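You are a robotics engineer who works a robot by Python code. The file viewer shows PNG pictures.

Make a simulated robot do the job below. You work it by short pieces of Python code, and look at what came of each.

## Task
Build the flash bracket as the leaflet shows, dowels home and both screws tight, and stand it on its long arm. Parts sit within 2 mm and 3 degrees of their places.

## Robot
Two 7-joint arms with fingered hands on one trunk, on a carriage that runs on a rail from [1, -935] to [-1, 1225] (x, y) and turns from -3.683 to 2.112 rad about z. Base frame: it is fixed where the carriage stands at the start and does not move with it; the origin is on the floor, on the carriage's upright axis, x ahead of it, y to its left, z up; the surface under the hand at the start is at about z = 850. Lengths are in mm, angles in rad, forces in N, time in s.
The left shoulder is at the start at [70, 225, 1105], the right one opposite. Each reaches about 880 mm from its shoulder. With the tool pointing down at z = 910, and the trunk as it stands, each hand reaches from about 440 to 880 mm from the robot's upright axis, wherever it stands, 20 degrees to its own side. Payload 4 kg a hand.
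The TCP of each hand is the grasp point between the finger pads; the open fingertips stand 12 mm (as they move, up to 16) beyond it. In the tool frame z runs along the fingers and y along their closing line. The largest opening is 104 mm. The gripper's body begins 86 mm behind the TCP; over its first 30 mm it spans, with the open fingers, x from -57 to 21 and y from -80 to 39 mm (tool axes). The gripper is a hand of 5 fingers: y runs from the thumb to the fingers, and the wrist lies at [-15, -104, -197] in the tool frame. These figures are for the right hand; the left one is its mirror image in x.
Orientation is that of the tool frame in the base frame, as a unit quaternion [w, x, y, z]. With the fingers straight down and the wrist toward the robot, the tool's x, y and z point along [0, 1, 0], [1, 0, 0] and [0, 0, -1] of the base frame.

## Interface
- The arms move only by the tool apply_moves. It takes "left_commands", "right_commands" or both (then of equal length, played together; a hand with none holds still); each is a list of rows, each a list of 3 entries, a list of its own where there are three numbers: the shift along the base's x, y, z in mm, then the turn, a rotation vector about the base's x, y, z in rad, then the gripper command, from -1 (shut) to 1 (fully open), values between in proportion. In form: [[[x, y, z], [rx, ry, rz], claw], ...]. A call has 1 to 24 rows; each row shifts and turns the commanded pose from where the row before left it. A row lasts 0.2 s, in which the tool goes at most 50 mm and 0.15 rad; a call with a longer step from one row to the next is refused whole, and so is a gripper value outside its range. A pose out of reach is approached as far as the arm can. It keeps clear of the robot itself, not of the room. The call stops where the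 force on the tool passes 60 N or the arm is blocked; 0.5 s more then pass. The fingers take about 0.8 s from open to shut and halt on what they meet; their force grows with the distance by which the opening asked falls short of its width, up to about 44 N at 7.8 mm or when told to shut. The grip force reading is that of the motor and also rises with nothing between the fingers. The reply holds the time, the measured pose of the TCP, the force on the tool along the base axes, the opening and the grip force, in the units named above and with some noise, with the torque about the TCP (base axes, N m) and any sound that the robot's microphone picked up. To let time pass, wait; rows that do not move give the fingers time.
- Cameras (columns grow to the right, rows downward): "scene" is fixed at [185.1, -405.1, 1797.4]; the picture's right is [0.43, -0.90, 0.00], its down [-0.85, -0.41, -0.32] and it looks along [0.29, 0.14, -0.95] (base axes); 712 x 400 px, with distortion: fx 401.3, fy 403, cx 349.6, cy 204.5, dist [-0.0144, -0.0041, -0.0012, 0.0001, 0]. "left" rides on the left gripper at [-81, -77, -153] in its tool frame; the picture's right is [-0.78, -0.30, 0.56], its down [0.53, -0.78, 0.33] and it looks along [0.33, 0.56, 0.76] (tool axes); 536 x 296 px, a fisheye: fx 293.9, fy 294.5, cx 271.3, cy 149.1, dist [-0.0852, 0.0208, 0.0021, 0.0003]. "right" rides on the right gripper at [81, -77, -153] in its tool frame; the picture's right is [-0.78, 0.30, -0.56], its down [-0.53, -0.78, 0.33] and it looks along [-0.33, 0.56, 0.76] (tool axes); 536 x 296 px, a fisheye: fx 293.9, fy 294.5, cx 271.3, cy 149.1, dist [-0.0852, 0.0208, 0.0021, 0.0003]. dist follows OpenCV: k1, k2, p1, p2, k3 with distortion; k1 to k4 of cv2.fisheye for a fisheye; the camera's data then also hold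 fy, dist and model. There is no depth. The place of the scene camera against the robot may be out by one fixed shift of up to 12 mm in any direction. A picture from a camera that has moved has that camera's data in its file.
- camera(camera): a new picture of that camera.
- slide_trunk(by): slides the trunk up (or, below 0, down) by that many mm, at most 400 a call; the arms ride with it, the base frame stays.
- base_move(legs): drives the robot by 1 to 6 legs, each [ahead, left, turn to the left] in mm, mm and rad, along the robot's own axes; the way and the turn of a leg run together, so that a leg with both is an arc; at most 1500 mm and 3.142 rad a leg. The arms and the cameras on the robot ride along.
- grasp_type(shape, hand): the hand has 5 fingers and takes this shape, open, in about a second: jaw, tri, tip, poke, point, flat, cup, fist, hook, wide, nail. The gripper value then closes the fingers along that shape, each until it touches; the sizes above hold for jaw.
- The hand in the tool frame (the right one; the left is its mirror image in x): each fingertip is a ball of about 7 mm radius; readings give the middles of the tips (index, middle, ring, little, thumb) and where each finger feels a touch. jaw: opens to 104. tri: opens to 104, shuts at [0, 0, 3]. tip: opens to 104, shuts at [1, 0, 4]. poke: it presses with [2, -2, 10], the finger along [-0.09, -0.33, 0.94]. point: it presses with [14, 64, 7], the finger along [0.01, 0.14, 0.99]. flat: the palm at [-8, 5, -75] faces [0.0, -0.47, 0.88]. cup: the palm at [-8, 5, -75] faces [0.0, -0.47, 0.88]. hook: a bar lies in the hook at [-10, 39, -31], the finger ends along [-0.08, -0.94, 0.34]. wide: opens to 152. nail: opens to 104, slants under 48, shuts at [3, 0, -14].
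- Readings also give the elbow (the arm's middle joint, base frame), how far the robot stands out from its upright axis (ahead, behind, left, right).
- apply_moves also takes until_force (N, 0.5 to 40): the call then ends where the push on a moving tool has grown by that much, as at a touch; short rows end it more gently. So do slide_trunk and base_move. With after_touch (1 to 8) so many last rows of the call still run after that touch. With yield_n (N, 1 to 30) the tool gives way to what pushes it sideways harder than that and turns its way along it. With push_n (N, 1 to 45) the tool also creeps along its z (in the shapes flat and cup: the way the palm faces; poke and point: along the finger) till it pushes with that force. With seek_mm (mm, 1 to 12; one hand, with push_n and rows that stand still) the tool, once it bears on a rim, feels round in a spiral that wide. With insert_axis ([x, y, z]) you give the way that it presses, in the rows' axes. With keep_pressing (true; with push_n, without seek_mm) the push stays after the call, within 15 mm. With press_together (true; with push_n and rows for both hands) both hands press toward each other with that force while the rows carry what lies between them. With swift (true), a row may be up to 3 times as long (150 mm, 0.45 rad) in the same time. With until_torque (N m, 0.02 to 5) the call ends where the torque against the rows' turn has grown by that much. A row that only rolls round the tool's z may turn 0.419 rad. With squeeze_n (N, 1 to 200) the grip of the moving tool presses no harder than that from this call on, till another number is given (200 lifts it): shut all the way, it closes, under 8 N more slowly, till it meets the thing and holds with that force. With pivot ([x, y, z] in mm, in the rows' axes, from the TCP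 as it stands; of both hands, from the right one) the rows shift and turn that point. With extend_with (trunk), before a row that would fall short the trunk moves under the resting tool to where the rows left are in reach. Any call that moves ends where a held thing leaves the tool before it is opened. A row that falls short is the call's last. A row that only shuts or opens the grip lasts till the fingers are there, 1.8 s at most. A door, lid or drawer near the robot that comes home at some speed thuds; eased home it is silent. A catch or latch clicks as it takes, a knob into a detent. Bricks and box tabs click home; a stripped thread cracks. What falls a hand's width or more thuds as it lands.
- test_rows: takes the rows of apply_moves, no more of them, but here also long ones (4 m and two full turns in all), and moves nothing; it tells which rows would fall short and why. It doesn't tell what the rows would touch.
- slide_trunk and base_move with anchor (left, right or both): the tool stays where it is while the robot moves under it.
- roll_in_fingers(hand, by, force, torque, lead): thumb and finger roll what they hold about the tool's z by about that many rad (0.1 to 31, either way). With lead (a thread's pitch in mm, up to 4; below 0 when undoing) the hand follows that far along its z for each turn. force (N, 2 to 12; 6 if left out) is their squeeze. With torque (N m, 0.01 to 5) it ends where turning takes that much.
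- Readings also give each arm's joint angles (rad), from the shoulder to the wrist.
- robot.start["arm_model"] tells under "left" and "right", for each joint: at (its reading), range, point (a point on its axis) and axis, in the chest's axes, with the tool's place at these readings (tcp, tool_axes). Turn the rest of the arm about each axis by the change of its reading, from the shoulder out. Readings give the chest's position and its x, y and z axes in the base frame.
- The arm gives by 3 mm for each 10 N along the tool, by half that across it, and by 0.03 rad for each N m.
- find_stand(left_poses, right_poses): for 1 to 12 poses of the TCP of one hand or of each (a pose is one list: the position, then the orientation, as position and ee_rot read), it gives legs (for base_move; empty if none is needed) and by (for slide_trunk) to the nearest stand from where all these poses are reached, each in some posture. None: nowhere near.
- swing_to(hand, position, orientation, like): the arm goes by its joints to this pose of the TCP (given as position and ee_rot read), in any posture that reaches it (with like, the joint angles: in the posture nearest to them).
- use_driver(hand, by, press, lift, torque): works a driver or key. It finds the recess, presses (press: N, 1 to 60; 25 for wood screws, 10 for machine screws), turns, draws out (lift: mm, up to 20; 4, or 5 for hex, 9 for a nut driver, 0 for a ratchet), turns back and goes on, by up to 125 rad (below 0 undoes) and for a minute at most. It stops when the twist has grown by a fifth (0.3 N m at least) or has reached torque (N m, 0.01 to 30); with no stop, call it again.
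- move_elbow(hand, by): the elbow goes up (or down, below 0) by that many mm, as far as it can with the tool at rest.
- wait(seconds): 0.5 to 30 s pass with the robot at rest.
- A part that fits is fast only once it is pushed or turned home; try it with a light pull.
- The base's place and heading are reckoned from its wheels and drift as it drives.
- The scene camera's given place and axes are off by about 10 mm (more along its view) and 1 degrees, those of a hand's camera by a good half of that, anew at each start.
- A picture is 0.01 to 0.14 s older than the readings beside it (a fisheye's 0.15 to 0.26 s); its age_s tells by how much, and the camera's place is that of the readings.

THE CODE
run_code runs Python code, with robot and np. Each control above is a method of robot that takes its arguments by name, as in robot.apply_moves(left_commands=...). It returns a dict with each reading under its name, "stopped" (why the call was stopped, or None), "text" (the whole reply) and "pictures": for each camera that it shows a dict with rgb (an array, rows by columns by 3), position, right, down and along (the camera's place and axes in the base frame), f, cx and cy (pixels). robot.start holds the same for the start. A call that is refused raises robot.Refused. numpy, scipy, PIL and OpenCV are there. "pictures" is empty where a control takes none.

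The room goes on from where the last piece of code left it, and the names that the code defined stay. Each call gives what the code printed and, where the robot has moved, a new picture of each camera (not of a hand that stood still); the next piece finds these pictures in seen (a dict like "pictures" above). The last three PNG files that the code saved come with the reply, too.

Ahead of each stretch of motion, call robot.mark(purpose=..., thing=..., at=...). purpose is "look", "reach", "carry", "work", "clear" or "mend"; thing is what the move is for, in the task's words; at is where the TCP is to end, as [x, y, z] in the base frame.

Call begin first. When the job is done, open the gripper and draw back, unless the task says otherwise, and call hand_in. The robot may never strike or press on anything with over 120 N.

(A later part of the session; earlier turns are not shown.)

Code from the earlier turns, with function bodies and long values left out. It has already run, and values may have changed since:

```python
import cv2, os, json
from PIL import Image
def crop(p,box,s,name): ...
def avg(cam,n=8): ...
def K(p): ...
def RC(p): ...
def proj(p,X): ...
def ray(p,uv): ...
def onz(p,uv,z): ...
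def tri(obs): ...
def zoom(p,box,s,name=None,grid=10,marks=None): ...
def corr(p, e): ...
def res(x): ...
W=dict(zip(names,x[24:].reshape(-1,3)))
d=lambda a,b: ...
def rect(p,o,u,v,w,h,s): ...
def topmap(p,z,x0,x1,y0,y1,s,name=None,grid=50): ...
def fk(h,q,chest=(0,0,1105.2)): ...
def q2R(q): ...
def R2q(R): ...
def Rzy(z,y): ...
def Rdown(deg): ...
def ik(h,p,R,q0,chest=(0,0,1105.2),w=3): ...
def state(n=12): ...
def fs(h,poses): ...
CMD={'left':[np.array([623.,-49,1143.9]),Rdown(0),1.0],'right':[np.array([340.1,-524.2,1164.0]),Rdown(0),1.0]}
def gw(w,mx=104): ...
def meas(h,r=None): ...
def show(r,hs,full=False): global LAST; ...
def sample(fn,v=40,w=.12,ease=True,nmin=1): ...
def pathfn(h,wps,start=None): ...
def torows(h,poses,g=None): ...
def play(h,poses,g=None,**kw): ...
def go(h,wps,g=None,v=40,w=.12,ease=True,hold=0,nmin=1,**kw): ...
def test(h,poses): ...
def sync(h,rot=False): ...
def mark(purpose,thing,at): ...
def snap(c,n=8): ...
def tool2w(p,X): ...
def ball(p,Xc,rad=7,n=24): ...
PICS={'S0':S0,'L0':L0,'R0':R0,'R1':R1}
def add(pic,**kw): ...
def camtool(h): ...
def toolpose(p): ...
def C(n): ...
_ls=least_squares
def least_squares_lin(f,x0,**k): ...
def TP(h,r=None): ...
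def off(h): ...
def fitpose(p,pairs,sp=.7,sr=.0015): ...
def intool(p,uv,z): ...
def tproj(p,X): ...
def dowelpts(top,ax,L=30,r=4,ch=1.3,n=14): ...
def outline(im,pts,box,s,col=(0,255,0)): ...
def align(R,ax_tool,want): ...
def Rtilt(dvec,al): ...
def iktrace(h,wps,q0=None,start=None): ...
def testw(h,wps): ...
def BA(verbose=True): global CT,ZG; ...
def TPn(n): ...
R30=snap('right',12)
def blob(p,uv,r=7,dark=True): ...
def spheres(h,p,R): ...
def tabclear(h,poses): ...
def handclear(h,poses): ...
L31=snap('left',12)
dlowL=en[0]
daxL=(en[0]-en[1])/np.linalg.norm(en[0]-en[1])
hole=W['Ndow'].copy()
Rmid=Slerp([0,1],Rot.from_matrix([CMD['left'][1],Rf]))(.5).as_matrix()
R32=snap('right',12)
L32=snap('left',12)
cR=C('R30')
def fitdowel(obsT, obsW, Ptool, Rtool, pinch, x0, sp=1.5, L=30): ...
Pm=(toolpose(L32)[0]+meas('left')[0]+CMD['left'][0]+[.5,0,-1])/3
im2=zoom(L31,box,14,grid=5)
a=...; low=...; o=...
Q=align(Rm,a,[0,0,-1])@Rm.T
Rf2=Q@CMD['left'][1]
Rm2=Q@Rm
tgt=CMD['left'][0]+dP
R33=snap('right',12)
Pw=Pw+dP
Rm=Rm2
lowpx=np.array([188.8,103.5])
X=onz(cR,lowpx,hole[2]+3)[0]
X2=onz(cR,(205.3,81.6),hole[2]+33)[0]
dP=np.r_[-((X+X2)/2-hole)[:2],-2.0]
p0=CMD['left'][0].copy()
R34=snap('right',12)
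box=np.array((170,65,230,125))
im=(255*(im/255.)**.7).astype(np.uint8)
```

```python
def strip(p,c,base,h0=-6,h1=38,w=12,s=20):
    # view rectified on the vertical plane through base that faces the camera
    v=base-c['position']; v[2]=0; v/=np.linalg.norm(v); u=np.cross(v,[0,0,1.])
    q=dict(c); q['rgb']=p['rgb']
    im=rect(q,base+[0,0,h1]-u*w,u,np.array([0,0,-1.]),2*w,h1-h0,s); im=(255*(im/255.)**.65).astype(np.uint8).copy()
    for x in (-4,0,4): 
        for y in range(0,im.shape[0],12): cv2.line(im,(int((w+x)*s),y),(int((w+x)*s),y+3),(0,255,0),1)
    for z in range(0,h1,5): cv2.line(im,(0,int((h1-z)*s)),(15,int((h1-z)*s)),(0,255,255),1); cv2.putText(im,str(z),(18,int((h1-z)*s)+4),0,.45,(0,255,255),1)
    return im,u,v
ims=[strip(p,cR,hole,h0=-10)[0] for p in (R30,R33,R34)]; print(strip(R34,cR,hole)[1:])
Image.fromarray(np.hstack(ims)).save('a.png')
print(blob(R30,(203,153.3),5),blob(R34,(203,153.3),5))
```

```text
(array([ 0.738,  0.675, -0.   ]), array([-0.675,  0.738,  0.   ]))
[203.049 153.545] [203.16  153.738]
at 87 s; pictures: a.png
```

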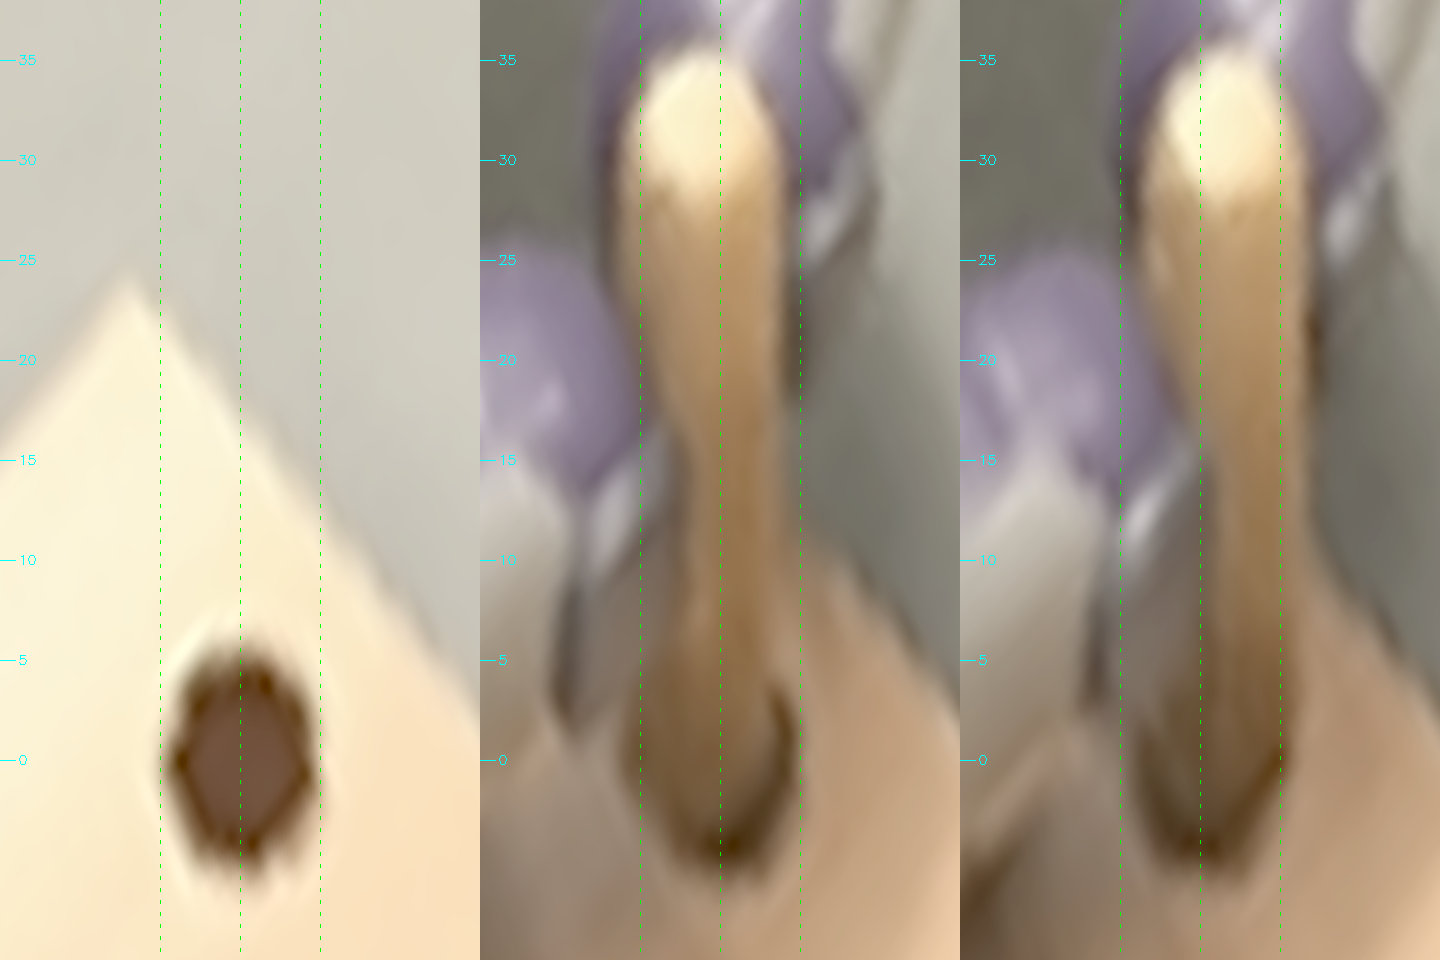

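```python
mark('work','dowel',CMD['left'][0]-[0,0,9])
p0=CMD['left'][0].copy()+[-.6,-.55,0]
r=play('left',[(p0,Rf2)]+[(p0+[0,0,-z],Rf2) for z in np.arange(.7,9,.9)],until_force=2.5)
R35=snap('right',12)
Image.fromarray(np.hstack([strip(p,cR,hole,h0=-10)[0] for p in (R34,R35)])).save('a.png')
print(blob(R35,(203,153.3),5),TP('left')[0])
```

```text
t 88.6 stopped: stopped in row 7 (left hand): the force on the tool changed by as much as was asked; the commanded pose now lies on the row's line, as far along as the tool got ["left joints allow a turn about the tool's z of: [1.396, -1.745]", "stopped in row 7 (left hand): the force on the tool changed by as much as was asked; the commanded pose now lies on the row's line, as far along as the tool got"]
  left [ 438.6 -162.3  883.7] d [ 0.1 -0.9  4.8] drot [-0.18  0.25  0.05] F [-0.1, 0.5, 0.2] T [0.02, 0.0, -0.01] w 0.8 gf 5.3
    q [1.351, -0.005, -2.019, 2.049, -0.323, -1.494, 0.367] elb [400.1, 203.1, 1020.2] {'left_fingertips': [[-4.3, 5.9, -12.3], [9.1, -3.2, -57.1], [25.3, -5.0, -62.7], [37.0, -6.6, -68.6], [-2.4, -10.7, -14.7]], 'left_touch': [[-0.8, 0.6, -8.0], None, None, None, [-1.5, -6.5, -10.4]]}
[203.564 151.403] [ 439.282 -162.046  884.935]
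at 89 s; pictures: scene, left, a.png
```

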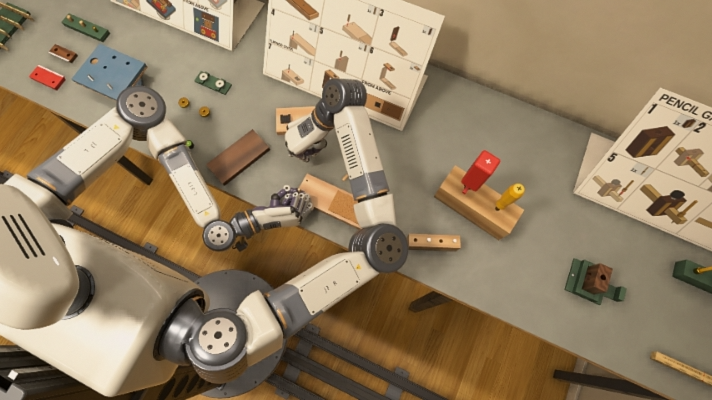

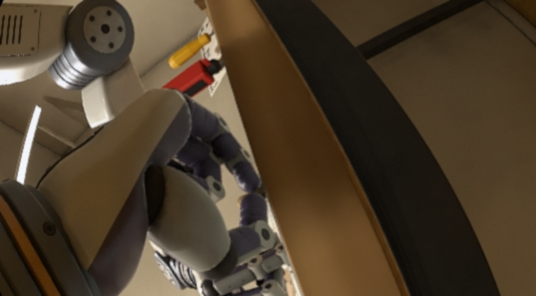

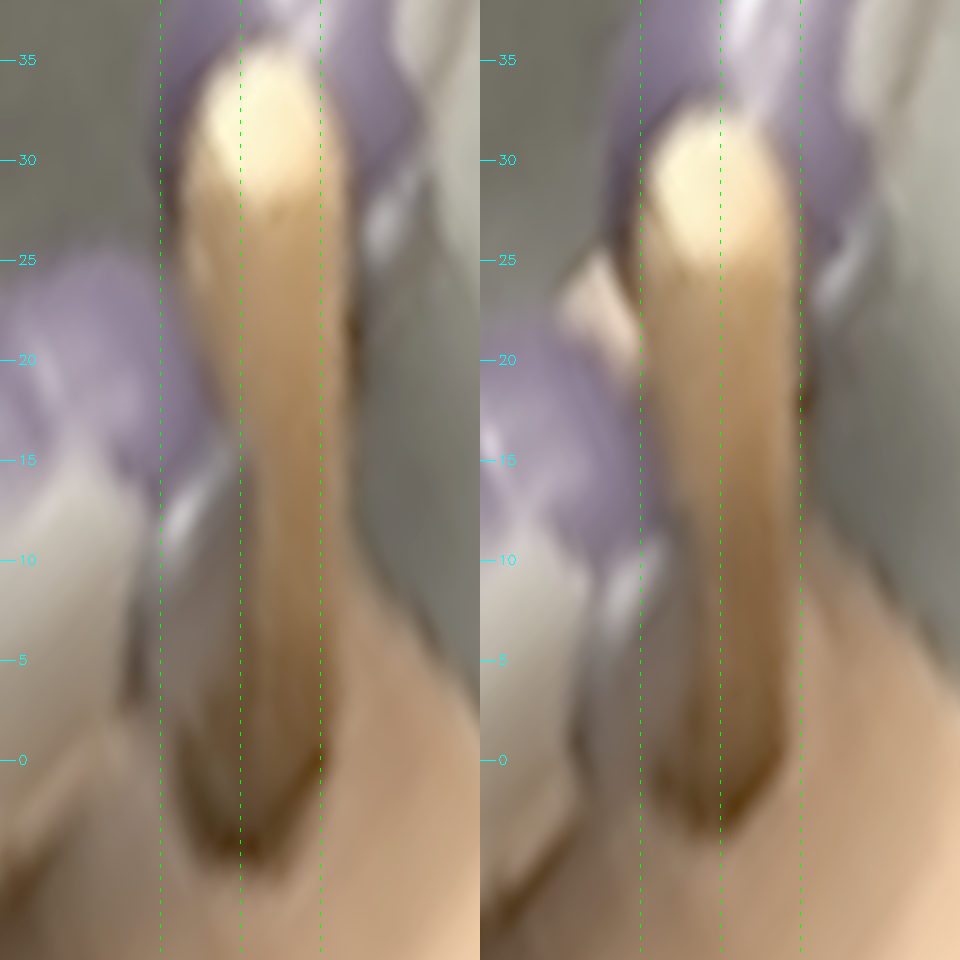

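```python
CMD['left'][0]=np.array([p0[0],p0[1],884.0]); p1=CMD['left'][0].copy()
r=play('left',[(p1+[0,0,-z],Rf2) for z in np.arange(.8,5.7,.8)],until_force=4.5,squeeze_n=7)
R36=snap('right',12)
Image.fromarray(np.hstack([strip(p,cR,hole,h0=-10)[0] for p in (R35,R36)])).save('a.png')
print(blob(R36,(203.5,151.4),5),TP('left')[0])
```

```text
t 90.7 stopped: stopped in row 7 (left hand): the force on the tool changed by as much as was asked; the commanded pose now lies on the row's line, as far along as the tool got ["left joints allow a turn about the tool's z of: [1.396, -1.745]", "stopped in row 7 (left hand): the force on the tool changed by as much as was asked; the commanded pose now lies on the row's line, as far along as the tool got"]
  left [ 438.1 -160.6  881.3] d [-0.4  0.8  2.9] drot [-0.1   0.25  0.13] F [-0.2, -0.8, -1.1] T [-0.01, -0.01, 0.01] w 2.7 gf 6.9
    q [1.318, 0.009, -2.0, 2.046, -0.346, -1.482, 0.335] elb [395.5, 210.7, 1012.4] {'left_fingertips': [[-5.7, 6.2, -13.3], [8.7, -1.6, -58.5], [24.8, -3.6, -64.9], [37.1, -5.0, -69.7], [-2.0, -12.1, -14.5]], 'left_touch': [[-7.7, 0.3, -8.1], None, None, None, [-2.6, -6.0, -8.7]]}
[205.037 151.823] [ 439.559 -162.287  881.799]
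at 91 s; pictures: scene, a.png
```

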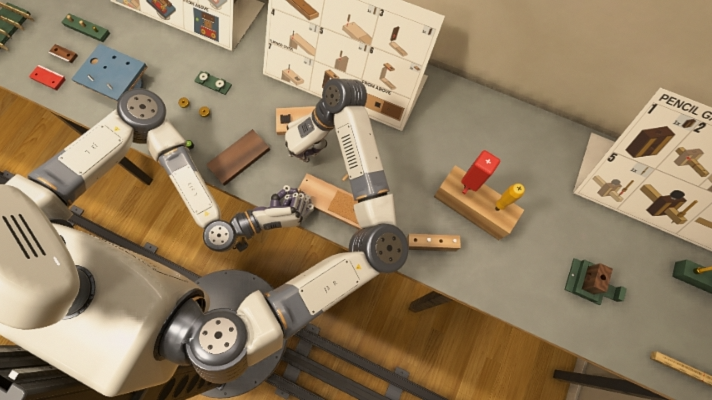

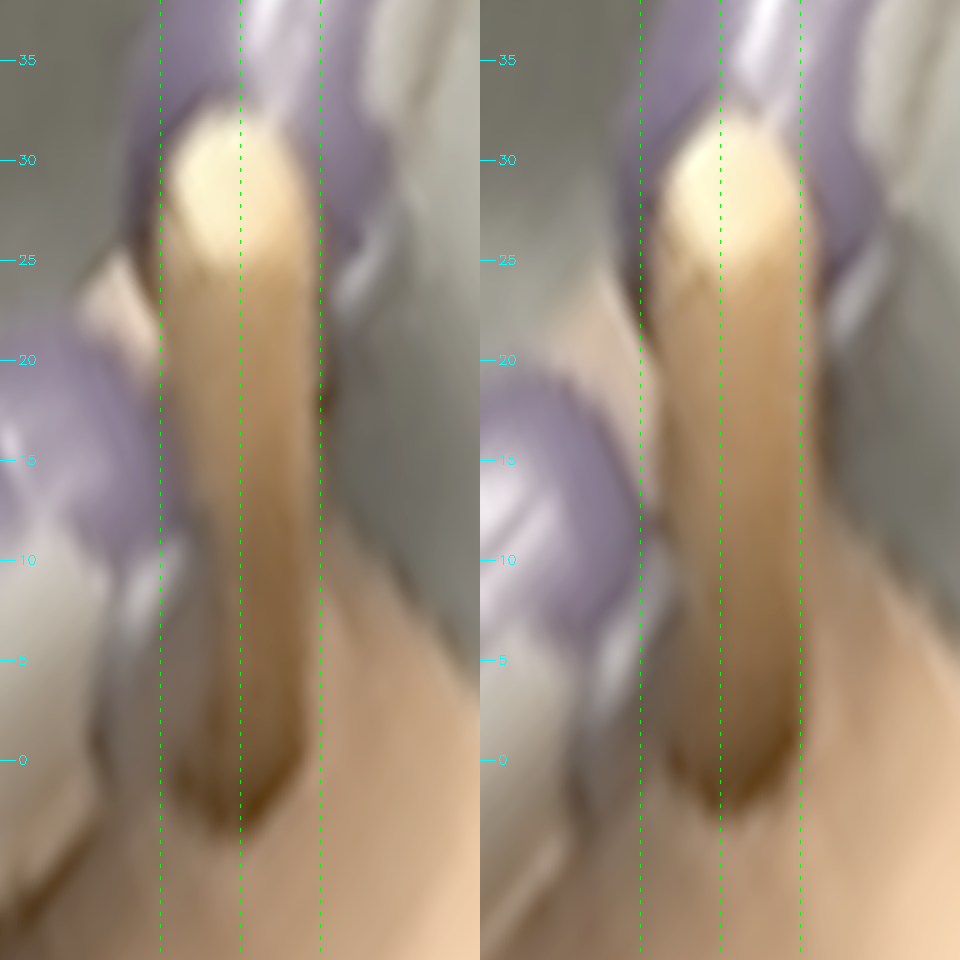

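```python
CMD['left'][0]=np.array([p1[0],p1[1],881.5]); p2=CMD['left'][0].copy()
wps=[(p2+[-22,2,12],Rf2),(p2+[-26,45,50],None),((440,-20,950),Rmid)]
poses=sample(pathfn('left',wps),v=30,w=.12); print(len(poses),tabclear('left',poses),handclear('left',poses))
mark('clear','dowel',(440,-20,950))
r=play('left',[(p2,Rf2)]*2,g=gw(30))
r=play('left',poses)
R37=snap('right',12); L37=snap('left',12); S37=snap('scene',12)
scr=blob(R37,(205,151.8),5); print(scr)
zoom(R37,(165,60,235,180),9,'a.png')
```

```text
13 [63. 88. 93. 69. 35. 28. 22. 77.] 50
t 92.5 stopped: None ["left joints allow a turn about the tool's z of: [1.396, -1.745]"]
  left [ 438.1 -160.8  881.7] d [-0.4  0.6  0.2] drot [-0.1   0.25  0.13] F [1.0, -0.3, -0.4] T [-0.02, 0.05, -0.01] w 29.6 gf 0.0
    q [1.318, 0.007, -2.0, 2.044, -0.346, -1.482, 0.335] elb [395.2, 211.6, 1011.1] {'left_mean force': [0.12, 0.18, -0.2], 'left_fingertips': [[-2.3, 21.8, -14.3], [8.9, -4.3, -46.9], [24.3, -7.0, -55.2], [37.4, -8.5, -62.4], [-2.2, -22.5, -14.9]]}
t 95.5 stopped: None ["left joints allow a turn about the tool's z of: [3.665, -1.047]"]
  left [439.7 -20.  950.3] d [-0.3  0.   0.3] drot [-0.19  0.26 -0.37] F [-0.6, 0.8, -0.6] T [0.06, 0.0, 0.0] w 29.7 gf 0.1
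    q [1.129, 0.234, -1.454, 2.374, -0.052, -1.943, 0.614] elb [374.7, 281.4, 965.8] {'left_fingertips': [[-2.3, 21.8, -14.3], [8.9, -4.3, -46.9], [24.3, -7.0, -55.2], [36.2, -8.1, -62.1], [-2.2, -22.5, -14.9]]}
[204.663 153.191]
at 96 s; pictures: scene, left, a.png
```

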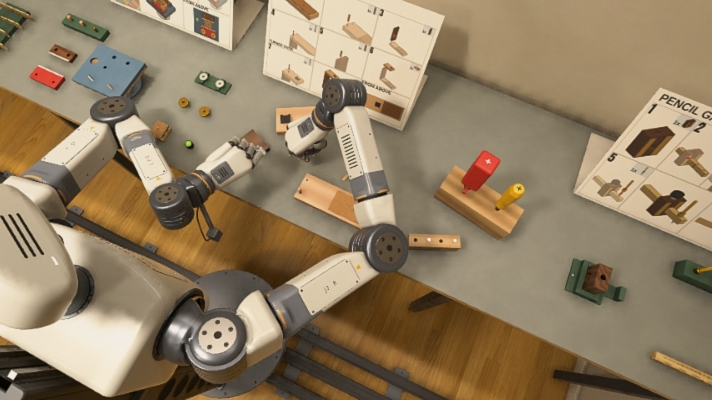

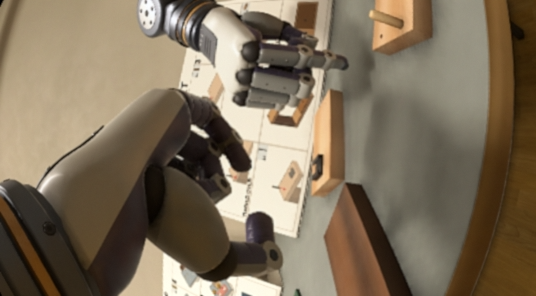

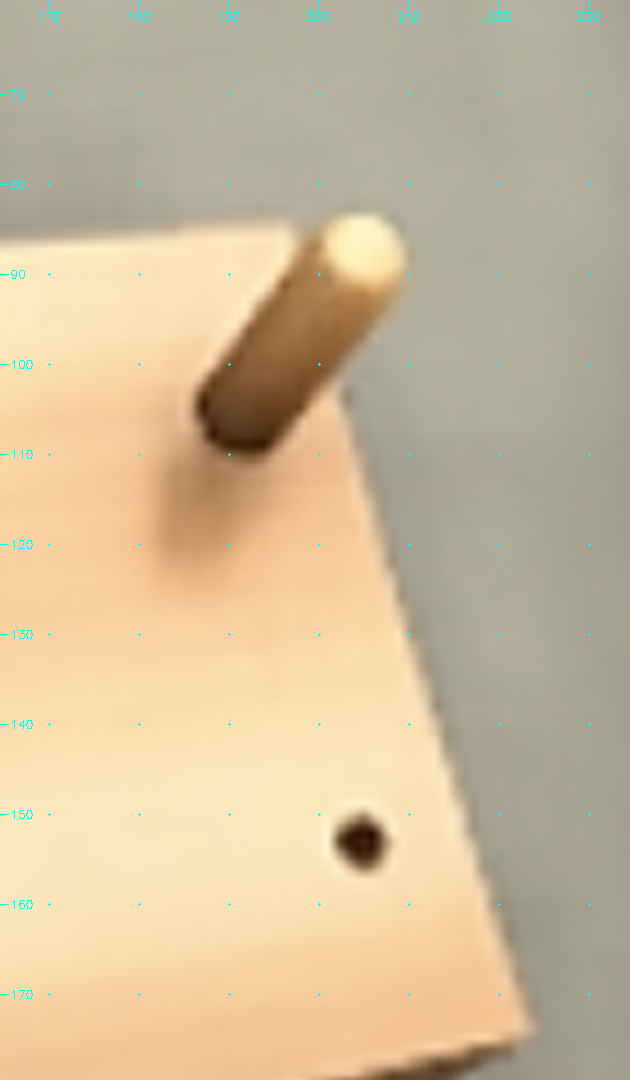

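```python
PICS['L37']=L37
a=zoom(L37,(360,0,440,62),12,grid=5,marks=proj(C('L37'),[hole,hole+[0,0,26],W['Nscr'],W['Nc1'],W['Nc2']]))
top=onz(cR,(204.8,87.2),hole[2]+26.5)[0]; base=onz(cR,(191.3,105.4),hole[2])[0]; print(top,base,tri([(cR,(204.8,87.2)),(C('L37'),(370.3,14.0))]))
Rr=CMD['right'][1]; oR=TPn('R30')[0]-CMD['right'][0]; print(oR)
tip=np.array([3.5,3.0,11.1])
tgt=top+[0,0,5]-Rr@tip-oR
mark('reach','dowel',tgt)
p0=CMD['right'][0].copy()
r=go('right',[(p0*.6+tgt*.4+[0,0,14],None),(tgt+[4,1,6],None),(tgt,None)],v=20)
L38=snap('left',12); R38=snap('right',12)
b=zoom(L38,(340,0,420,62),12,grid=5)
Image.fromarray(np.vstack([a,b])).save('a.png')
```

```text
[ 430.53  -158.995  892.885] [ 430.286 -158.543  866.385] (array([ 431.749, -159.33 ,  894.605]), [array([1.1, 0.3]), array([ 0.4, -0.8])])
[ 1.672 -0.935  0.143]
t 97.4 stopped: None ["right joints allow a turn about the tool's z of: [3.84, -1.92]"]
  right [ 433.8 -157.3  909.4] d [0.3 0.4 0.6] drot [ 0.06  0.15 -0.33] F [0.6, 0.6, 0.8] T [-0.02, 0.0, -0.02] w 0.2 gf 0.1
    q [1.189, 0.768, -1.045, 1.77, 1.998, -1.737, -1.302] elb [314.2, -446.2, 1019.1] {'right_fingertips': [[2.9, 1.4, 2.8], [-8.7, -3.6, -47.0], [-25.0, -7.7, -55.1], [-36.5, -8.5, -61.1], [5.5, -3.4, -41.0]]}
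at 97 s; pictures: scene, right, a.png
```

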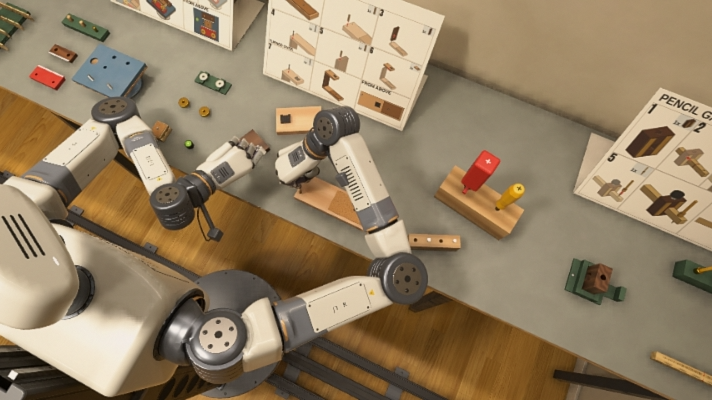

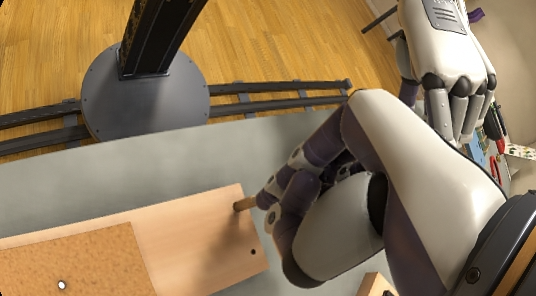

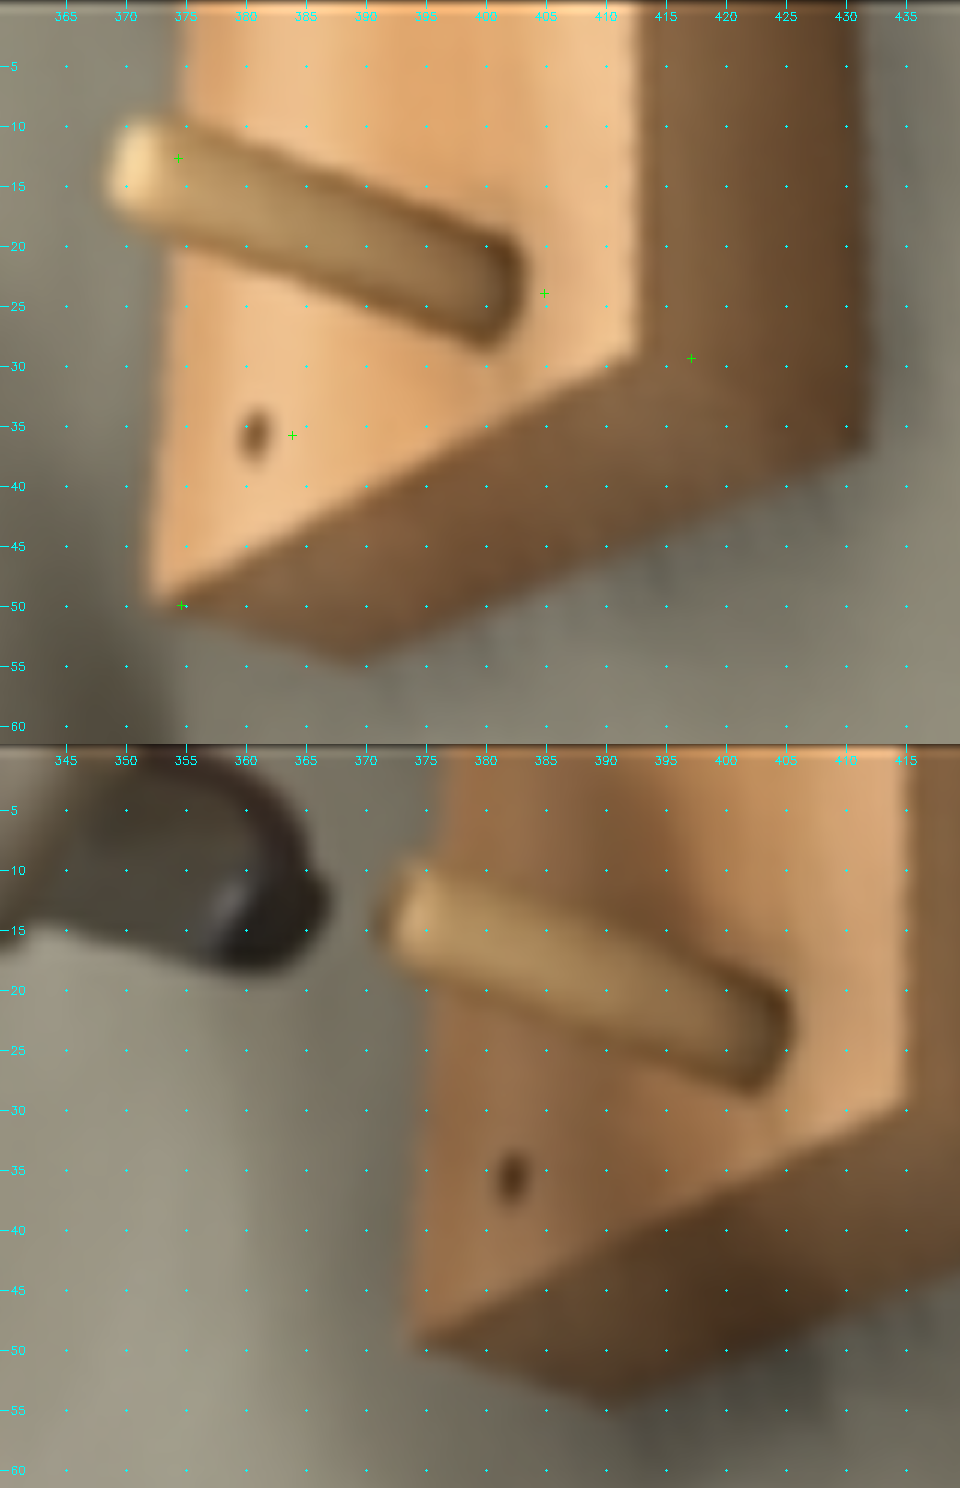

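```python
p0=CMD['right'][0].copy()+Rr@np.array([.3,.8,0])
mark('work','dowel',p0-[0,0,20])
r=play('right',[(p0+[0,0,-z],Rr) for z in np.r_[3,5,np.arange(6.5,26,1.3)]],until_force=18)
L39=snap('left',12); R39=snap('right',12); print(TP('right')[0])
Image.fromarray(np.hstack([zoom(L39,(350,0,420,62),12,grid=5),zoom(R39,(220,170,290,232),12,grid=5)])).save('a.png')
```

```text
t 101.1 stopped: stopped in row 16 (right hand): the force on the tool changed by as much as was asked; the commanded pose now lies on the row's line, as far along as the tool got ["right joints allow a turn about the tool's z of: [3.665, -1.92]", "stopped in row 16 (right hand): the force on the tool changed by as much as was asked; the commanded pose now lies on the row's line, as far along as the tool got"]
  right [ 433.8 -156.1  897.1] d [ 1.1  1.3 13. ] drot [ 0.11  0.04 -0.33] F [-1.0, -0.2, 3.8] T [-0.03, 0.01, -0.02] w 0.2 gf 0.1
    q [1.164, 0.768, -1.049, 1.772, 1.976, -1.723, -1.314] elb [312.0, -451.2, 1009.3] {'right_fingertips': [[1.7, -0.3, 3.1], [-8.7, -3.6, -47.0], [-25.0, -7.7, -55.1], [-36.5, -8.5, -61.1], [5.5, -3.4, -41.0]], 'right_touch': [[2.0, 0.0, 8.5], None, None, None, None]}
[ 434.682 -157.363  896.554]
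at 101 s; pictures: scene, right, a.png
```

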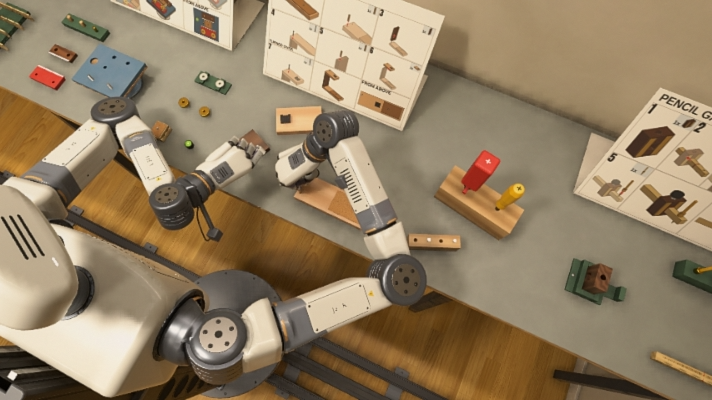

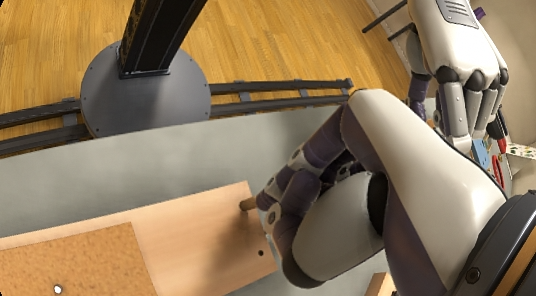

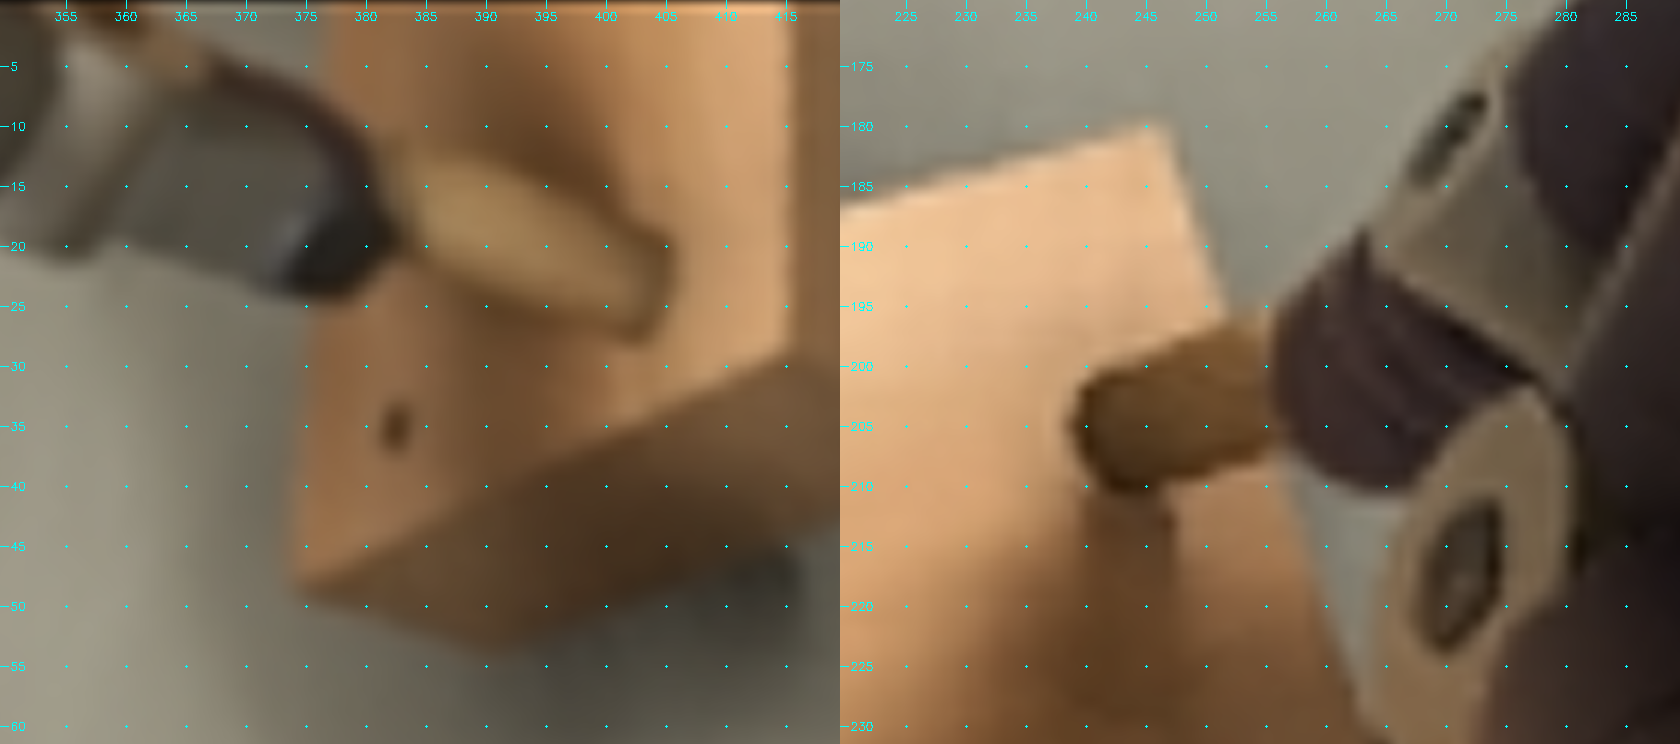

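```python
print(intool(R39,(244.3,205.0),30.3))
CMD['right'][0]=np.array([p0[0],p0[1],896.0]); p1=CMD['right'][0].copy()
r=play('right',[(p1+[0,0,-z],Rr) for z in np.arange(2,26,1.6)],until_force=30)
L40=snap('left',12); R40=snap('right',12); print(TP('right')[0])
Image.fromarray(np.hstack([zoom(L40,(350,0,420,62),12,grid=5),zoom(R40,(220,170,290,232),12,grid=5)])).save('a.png')
```

```text
[[ 2.977  1.575 30.3  ]]
t 104.3 stopped: stopped in row 14 (right hand): the force on the tool changed by as much as was asked; the commanded pose now lies on the row's line, as far along as the tool got ["right joints allow a turn about the tool's z of: [3.491, -1.92]", "stopped in row 14 (right hand): the force on the tool changed by as much as was asked; the commanded pose now lies on the row's line, as far along as the tool got"]
  right [ 433.3 -156.8  893.5] d [ 0.6  0.6 21.9] drot [ 0.36  0.03 -0.33] F [1.3, -1.2, 8.1] T [0.0, 0.01, 0.03] w 0.2 gf 0.0
    q [1.152, 0.766, -1.042, 1.77, 1.97, -1.723, -1.319] elb [312.1, -447.9, 1007.3] {'right_fingertips': [[1.2, 1.0, 2.5], [-8.7, -3.6, -47.0], [-25.0, -7.7, -55.1], [-36.5, -8.5, -61.1], [5.5, -3.4, -41.0]], 'right_touch': [[2.2, 0.2, 7.8], None, None, None, None]}
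[ 433.372 -157.845  894.704]
at 104 s; pictures: scene, a.png
```

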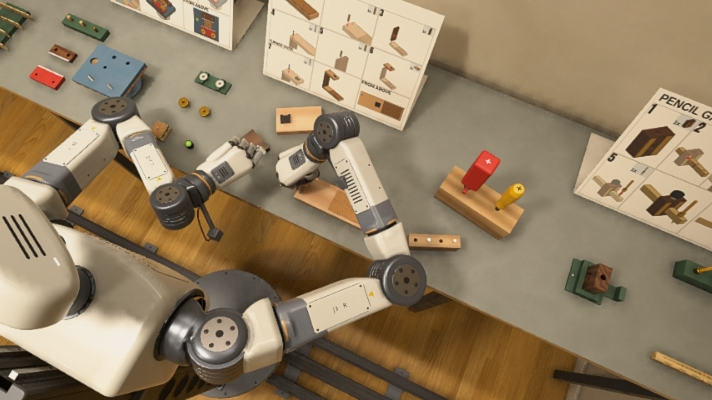

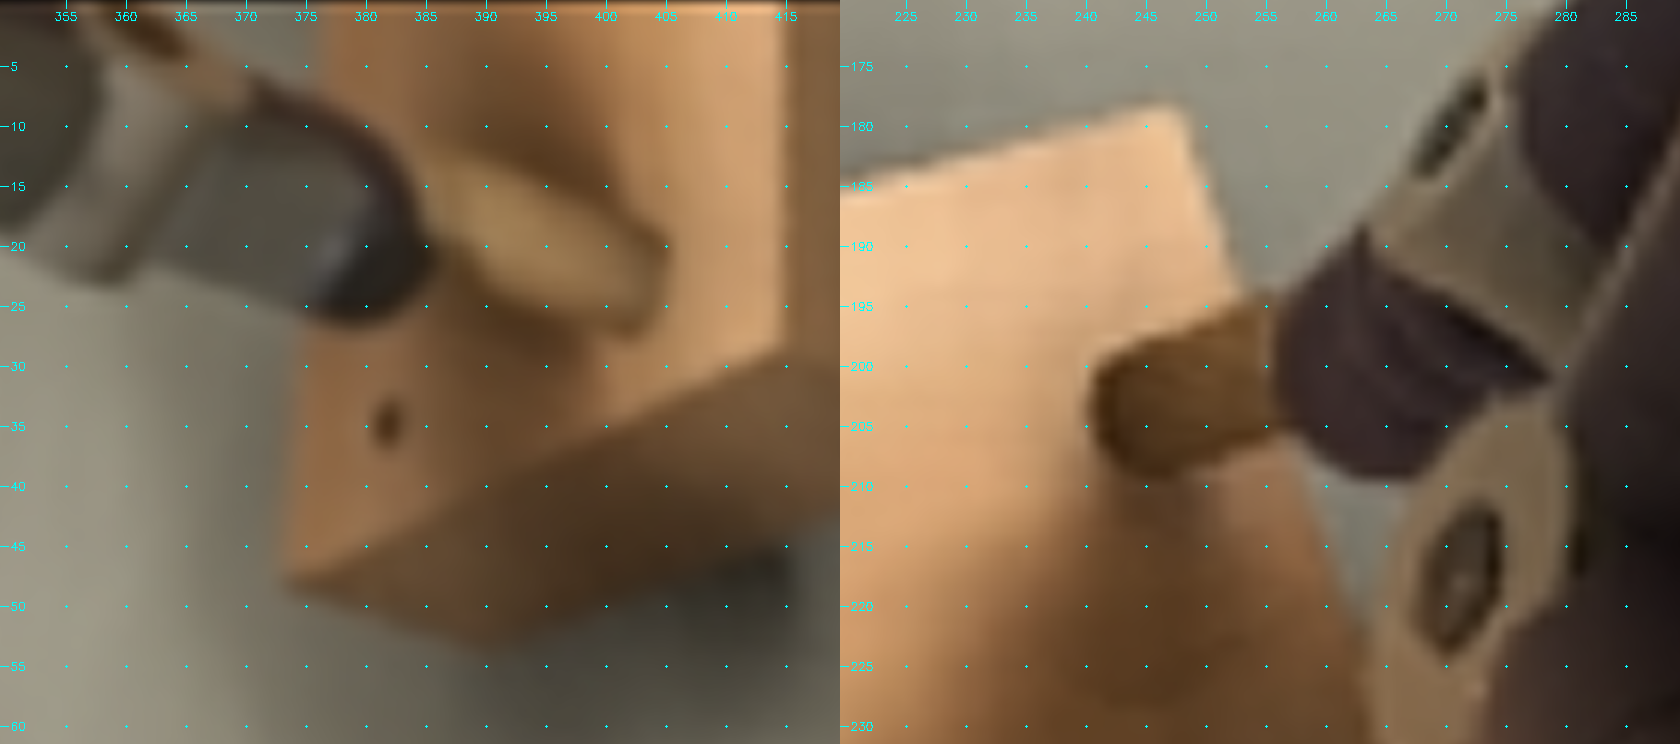

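```python
CMD['right'][0]=np.array([p1[0],p1[1],892.0]); p2=CMD['right'][0].copy()
Ro=Rdown(62); obs=np.array([450.,-262,884])
wps=[(p2+[0,0,16],None),(p2+[8,-40,18],Rdown(108)),(obs,Ro)]
mark('clear','dowel',obs)
r=go('right',wps,v=30,w=.13)
R41=snap('right',12); S41=snap('scene',12); L41=snap('left',12); PICS['R41']=R41; PICS['L41']=L41; PICS['S41']=S41
zoom(R41,(180,30,300,130),10,'a.png',grid=5)
zoom(L41,(360,0,440,62),14,'b.png',grid=5)
Uax=(W['Uc3']+W['Uc4']-W['Uc1']-W['Uc2']);Uax[2]=0;Uax/=np.linalg.norm(Uax); cU=(W['Uc3']+W['Uc4']+W['Uc1']+W['Uc2'])/4
azU=np.degrees(np.arctan2(-Uax[0],Uax[1])); print(cU,Uax,azU)
RU=Rdown(azU); gU=cU+Uax*7; gU[2]=862
Rnat=Rzy([0,-1,0],[1,0,0])
wps=[((442,5,945),Rdown(10)),(gU+[0,0,35],RU),(gU,RU),(gU+[0,0,90],RU),((448,-158,975),Rnat),((448,-158,936),Rnat)]
iktrace('left',wps); testw('left',wps)
```

```text
t 107.3 stopped: None ["right joints allow a turn about the tool's z of: [2.793, -2.967]"]
  right [ 450.8 -262.   883. ] d [ 0.8  0.  -1. ] drot [ 0.28  0.17 -0.49] F [0.7, 0.8, 0.0] T [0.01, -0.02, 0.01] w 0.2 gf 0.0
    q [0.958, 1.326, -0.956, 2.07, 1.723, -1.052, -0.438] elb [155.1, -549.3, 1054.7] {'right_fingertips': [[2.2, -0.1, 3.4], [-8.7, -3.6, -47.0], [-25.0, -7.7, -55.1], [-36.5, -8.5, -61.1], [5.5, -3.4, -41.0]]}
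[449.359  32.347 866.362] [-0.926  0.377  0.   ] 67.82901613140922
[442   5 945] q [ 0.35 -0.4  -0.59  2.2  -0.68 -2.01  0.3 ] err 43.5 elb [192.  82. 821.] wr [ 329.   10. 1102.]
[443.  35. 897.] q [ 0.2  -0.4  -0.58  2.03 -1.14 -2.01  1.04] err 88.1 elb [147.  82. 806.] wr [ 354.  -19. 1029.]
[443.  35. 862.] q [ 0.17 -0.4  -0.57  1.98 -1.11 -2.01  1.1 ] err 68.4 elb [140.  82. 804.] wr [ 361.  -26. 1010.]
[443.  35. 952.] q [ 0.26 -0.4  -0.59  2.09 -1.18 -2.01  0.95] err 118.9 elb [164.  82. 811.] wr [ 347.  -10. 1058.]
[ 448 -158  975] q [ 0.08 -0.16 -0.54  2.11  0.53 -0.8   1.08] err 0.0 elb [113. 162. 773.] wr [344.  39. 960.]
[ 448 -158  936] q [ 0.04 -0.09 -0.56  2.04  0.6  -0.67  1.02] err 0.0 elb [101. 183. 769.] wr [344.  39. 921.]
every row is in reach
left fingertips at the last pose, as now bent (base frame): [[470.0, -144.0, 937.0], [444.0, -111.0, 927.0], [441.0, -103.0, 911.0], [440.0, -96.0, 900.0], [425.0, -143.0, 938.0]]
at 107 s; pictures: scene, right, a.png, b.png
```

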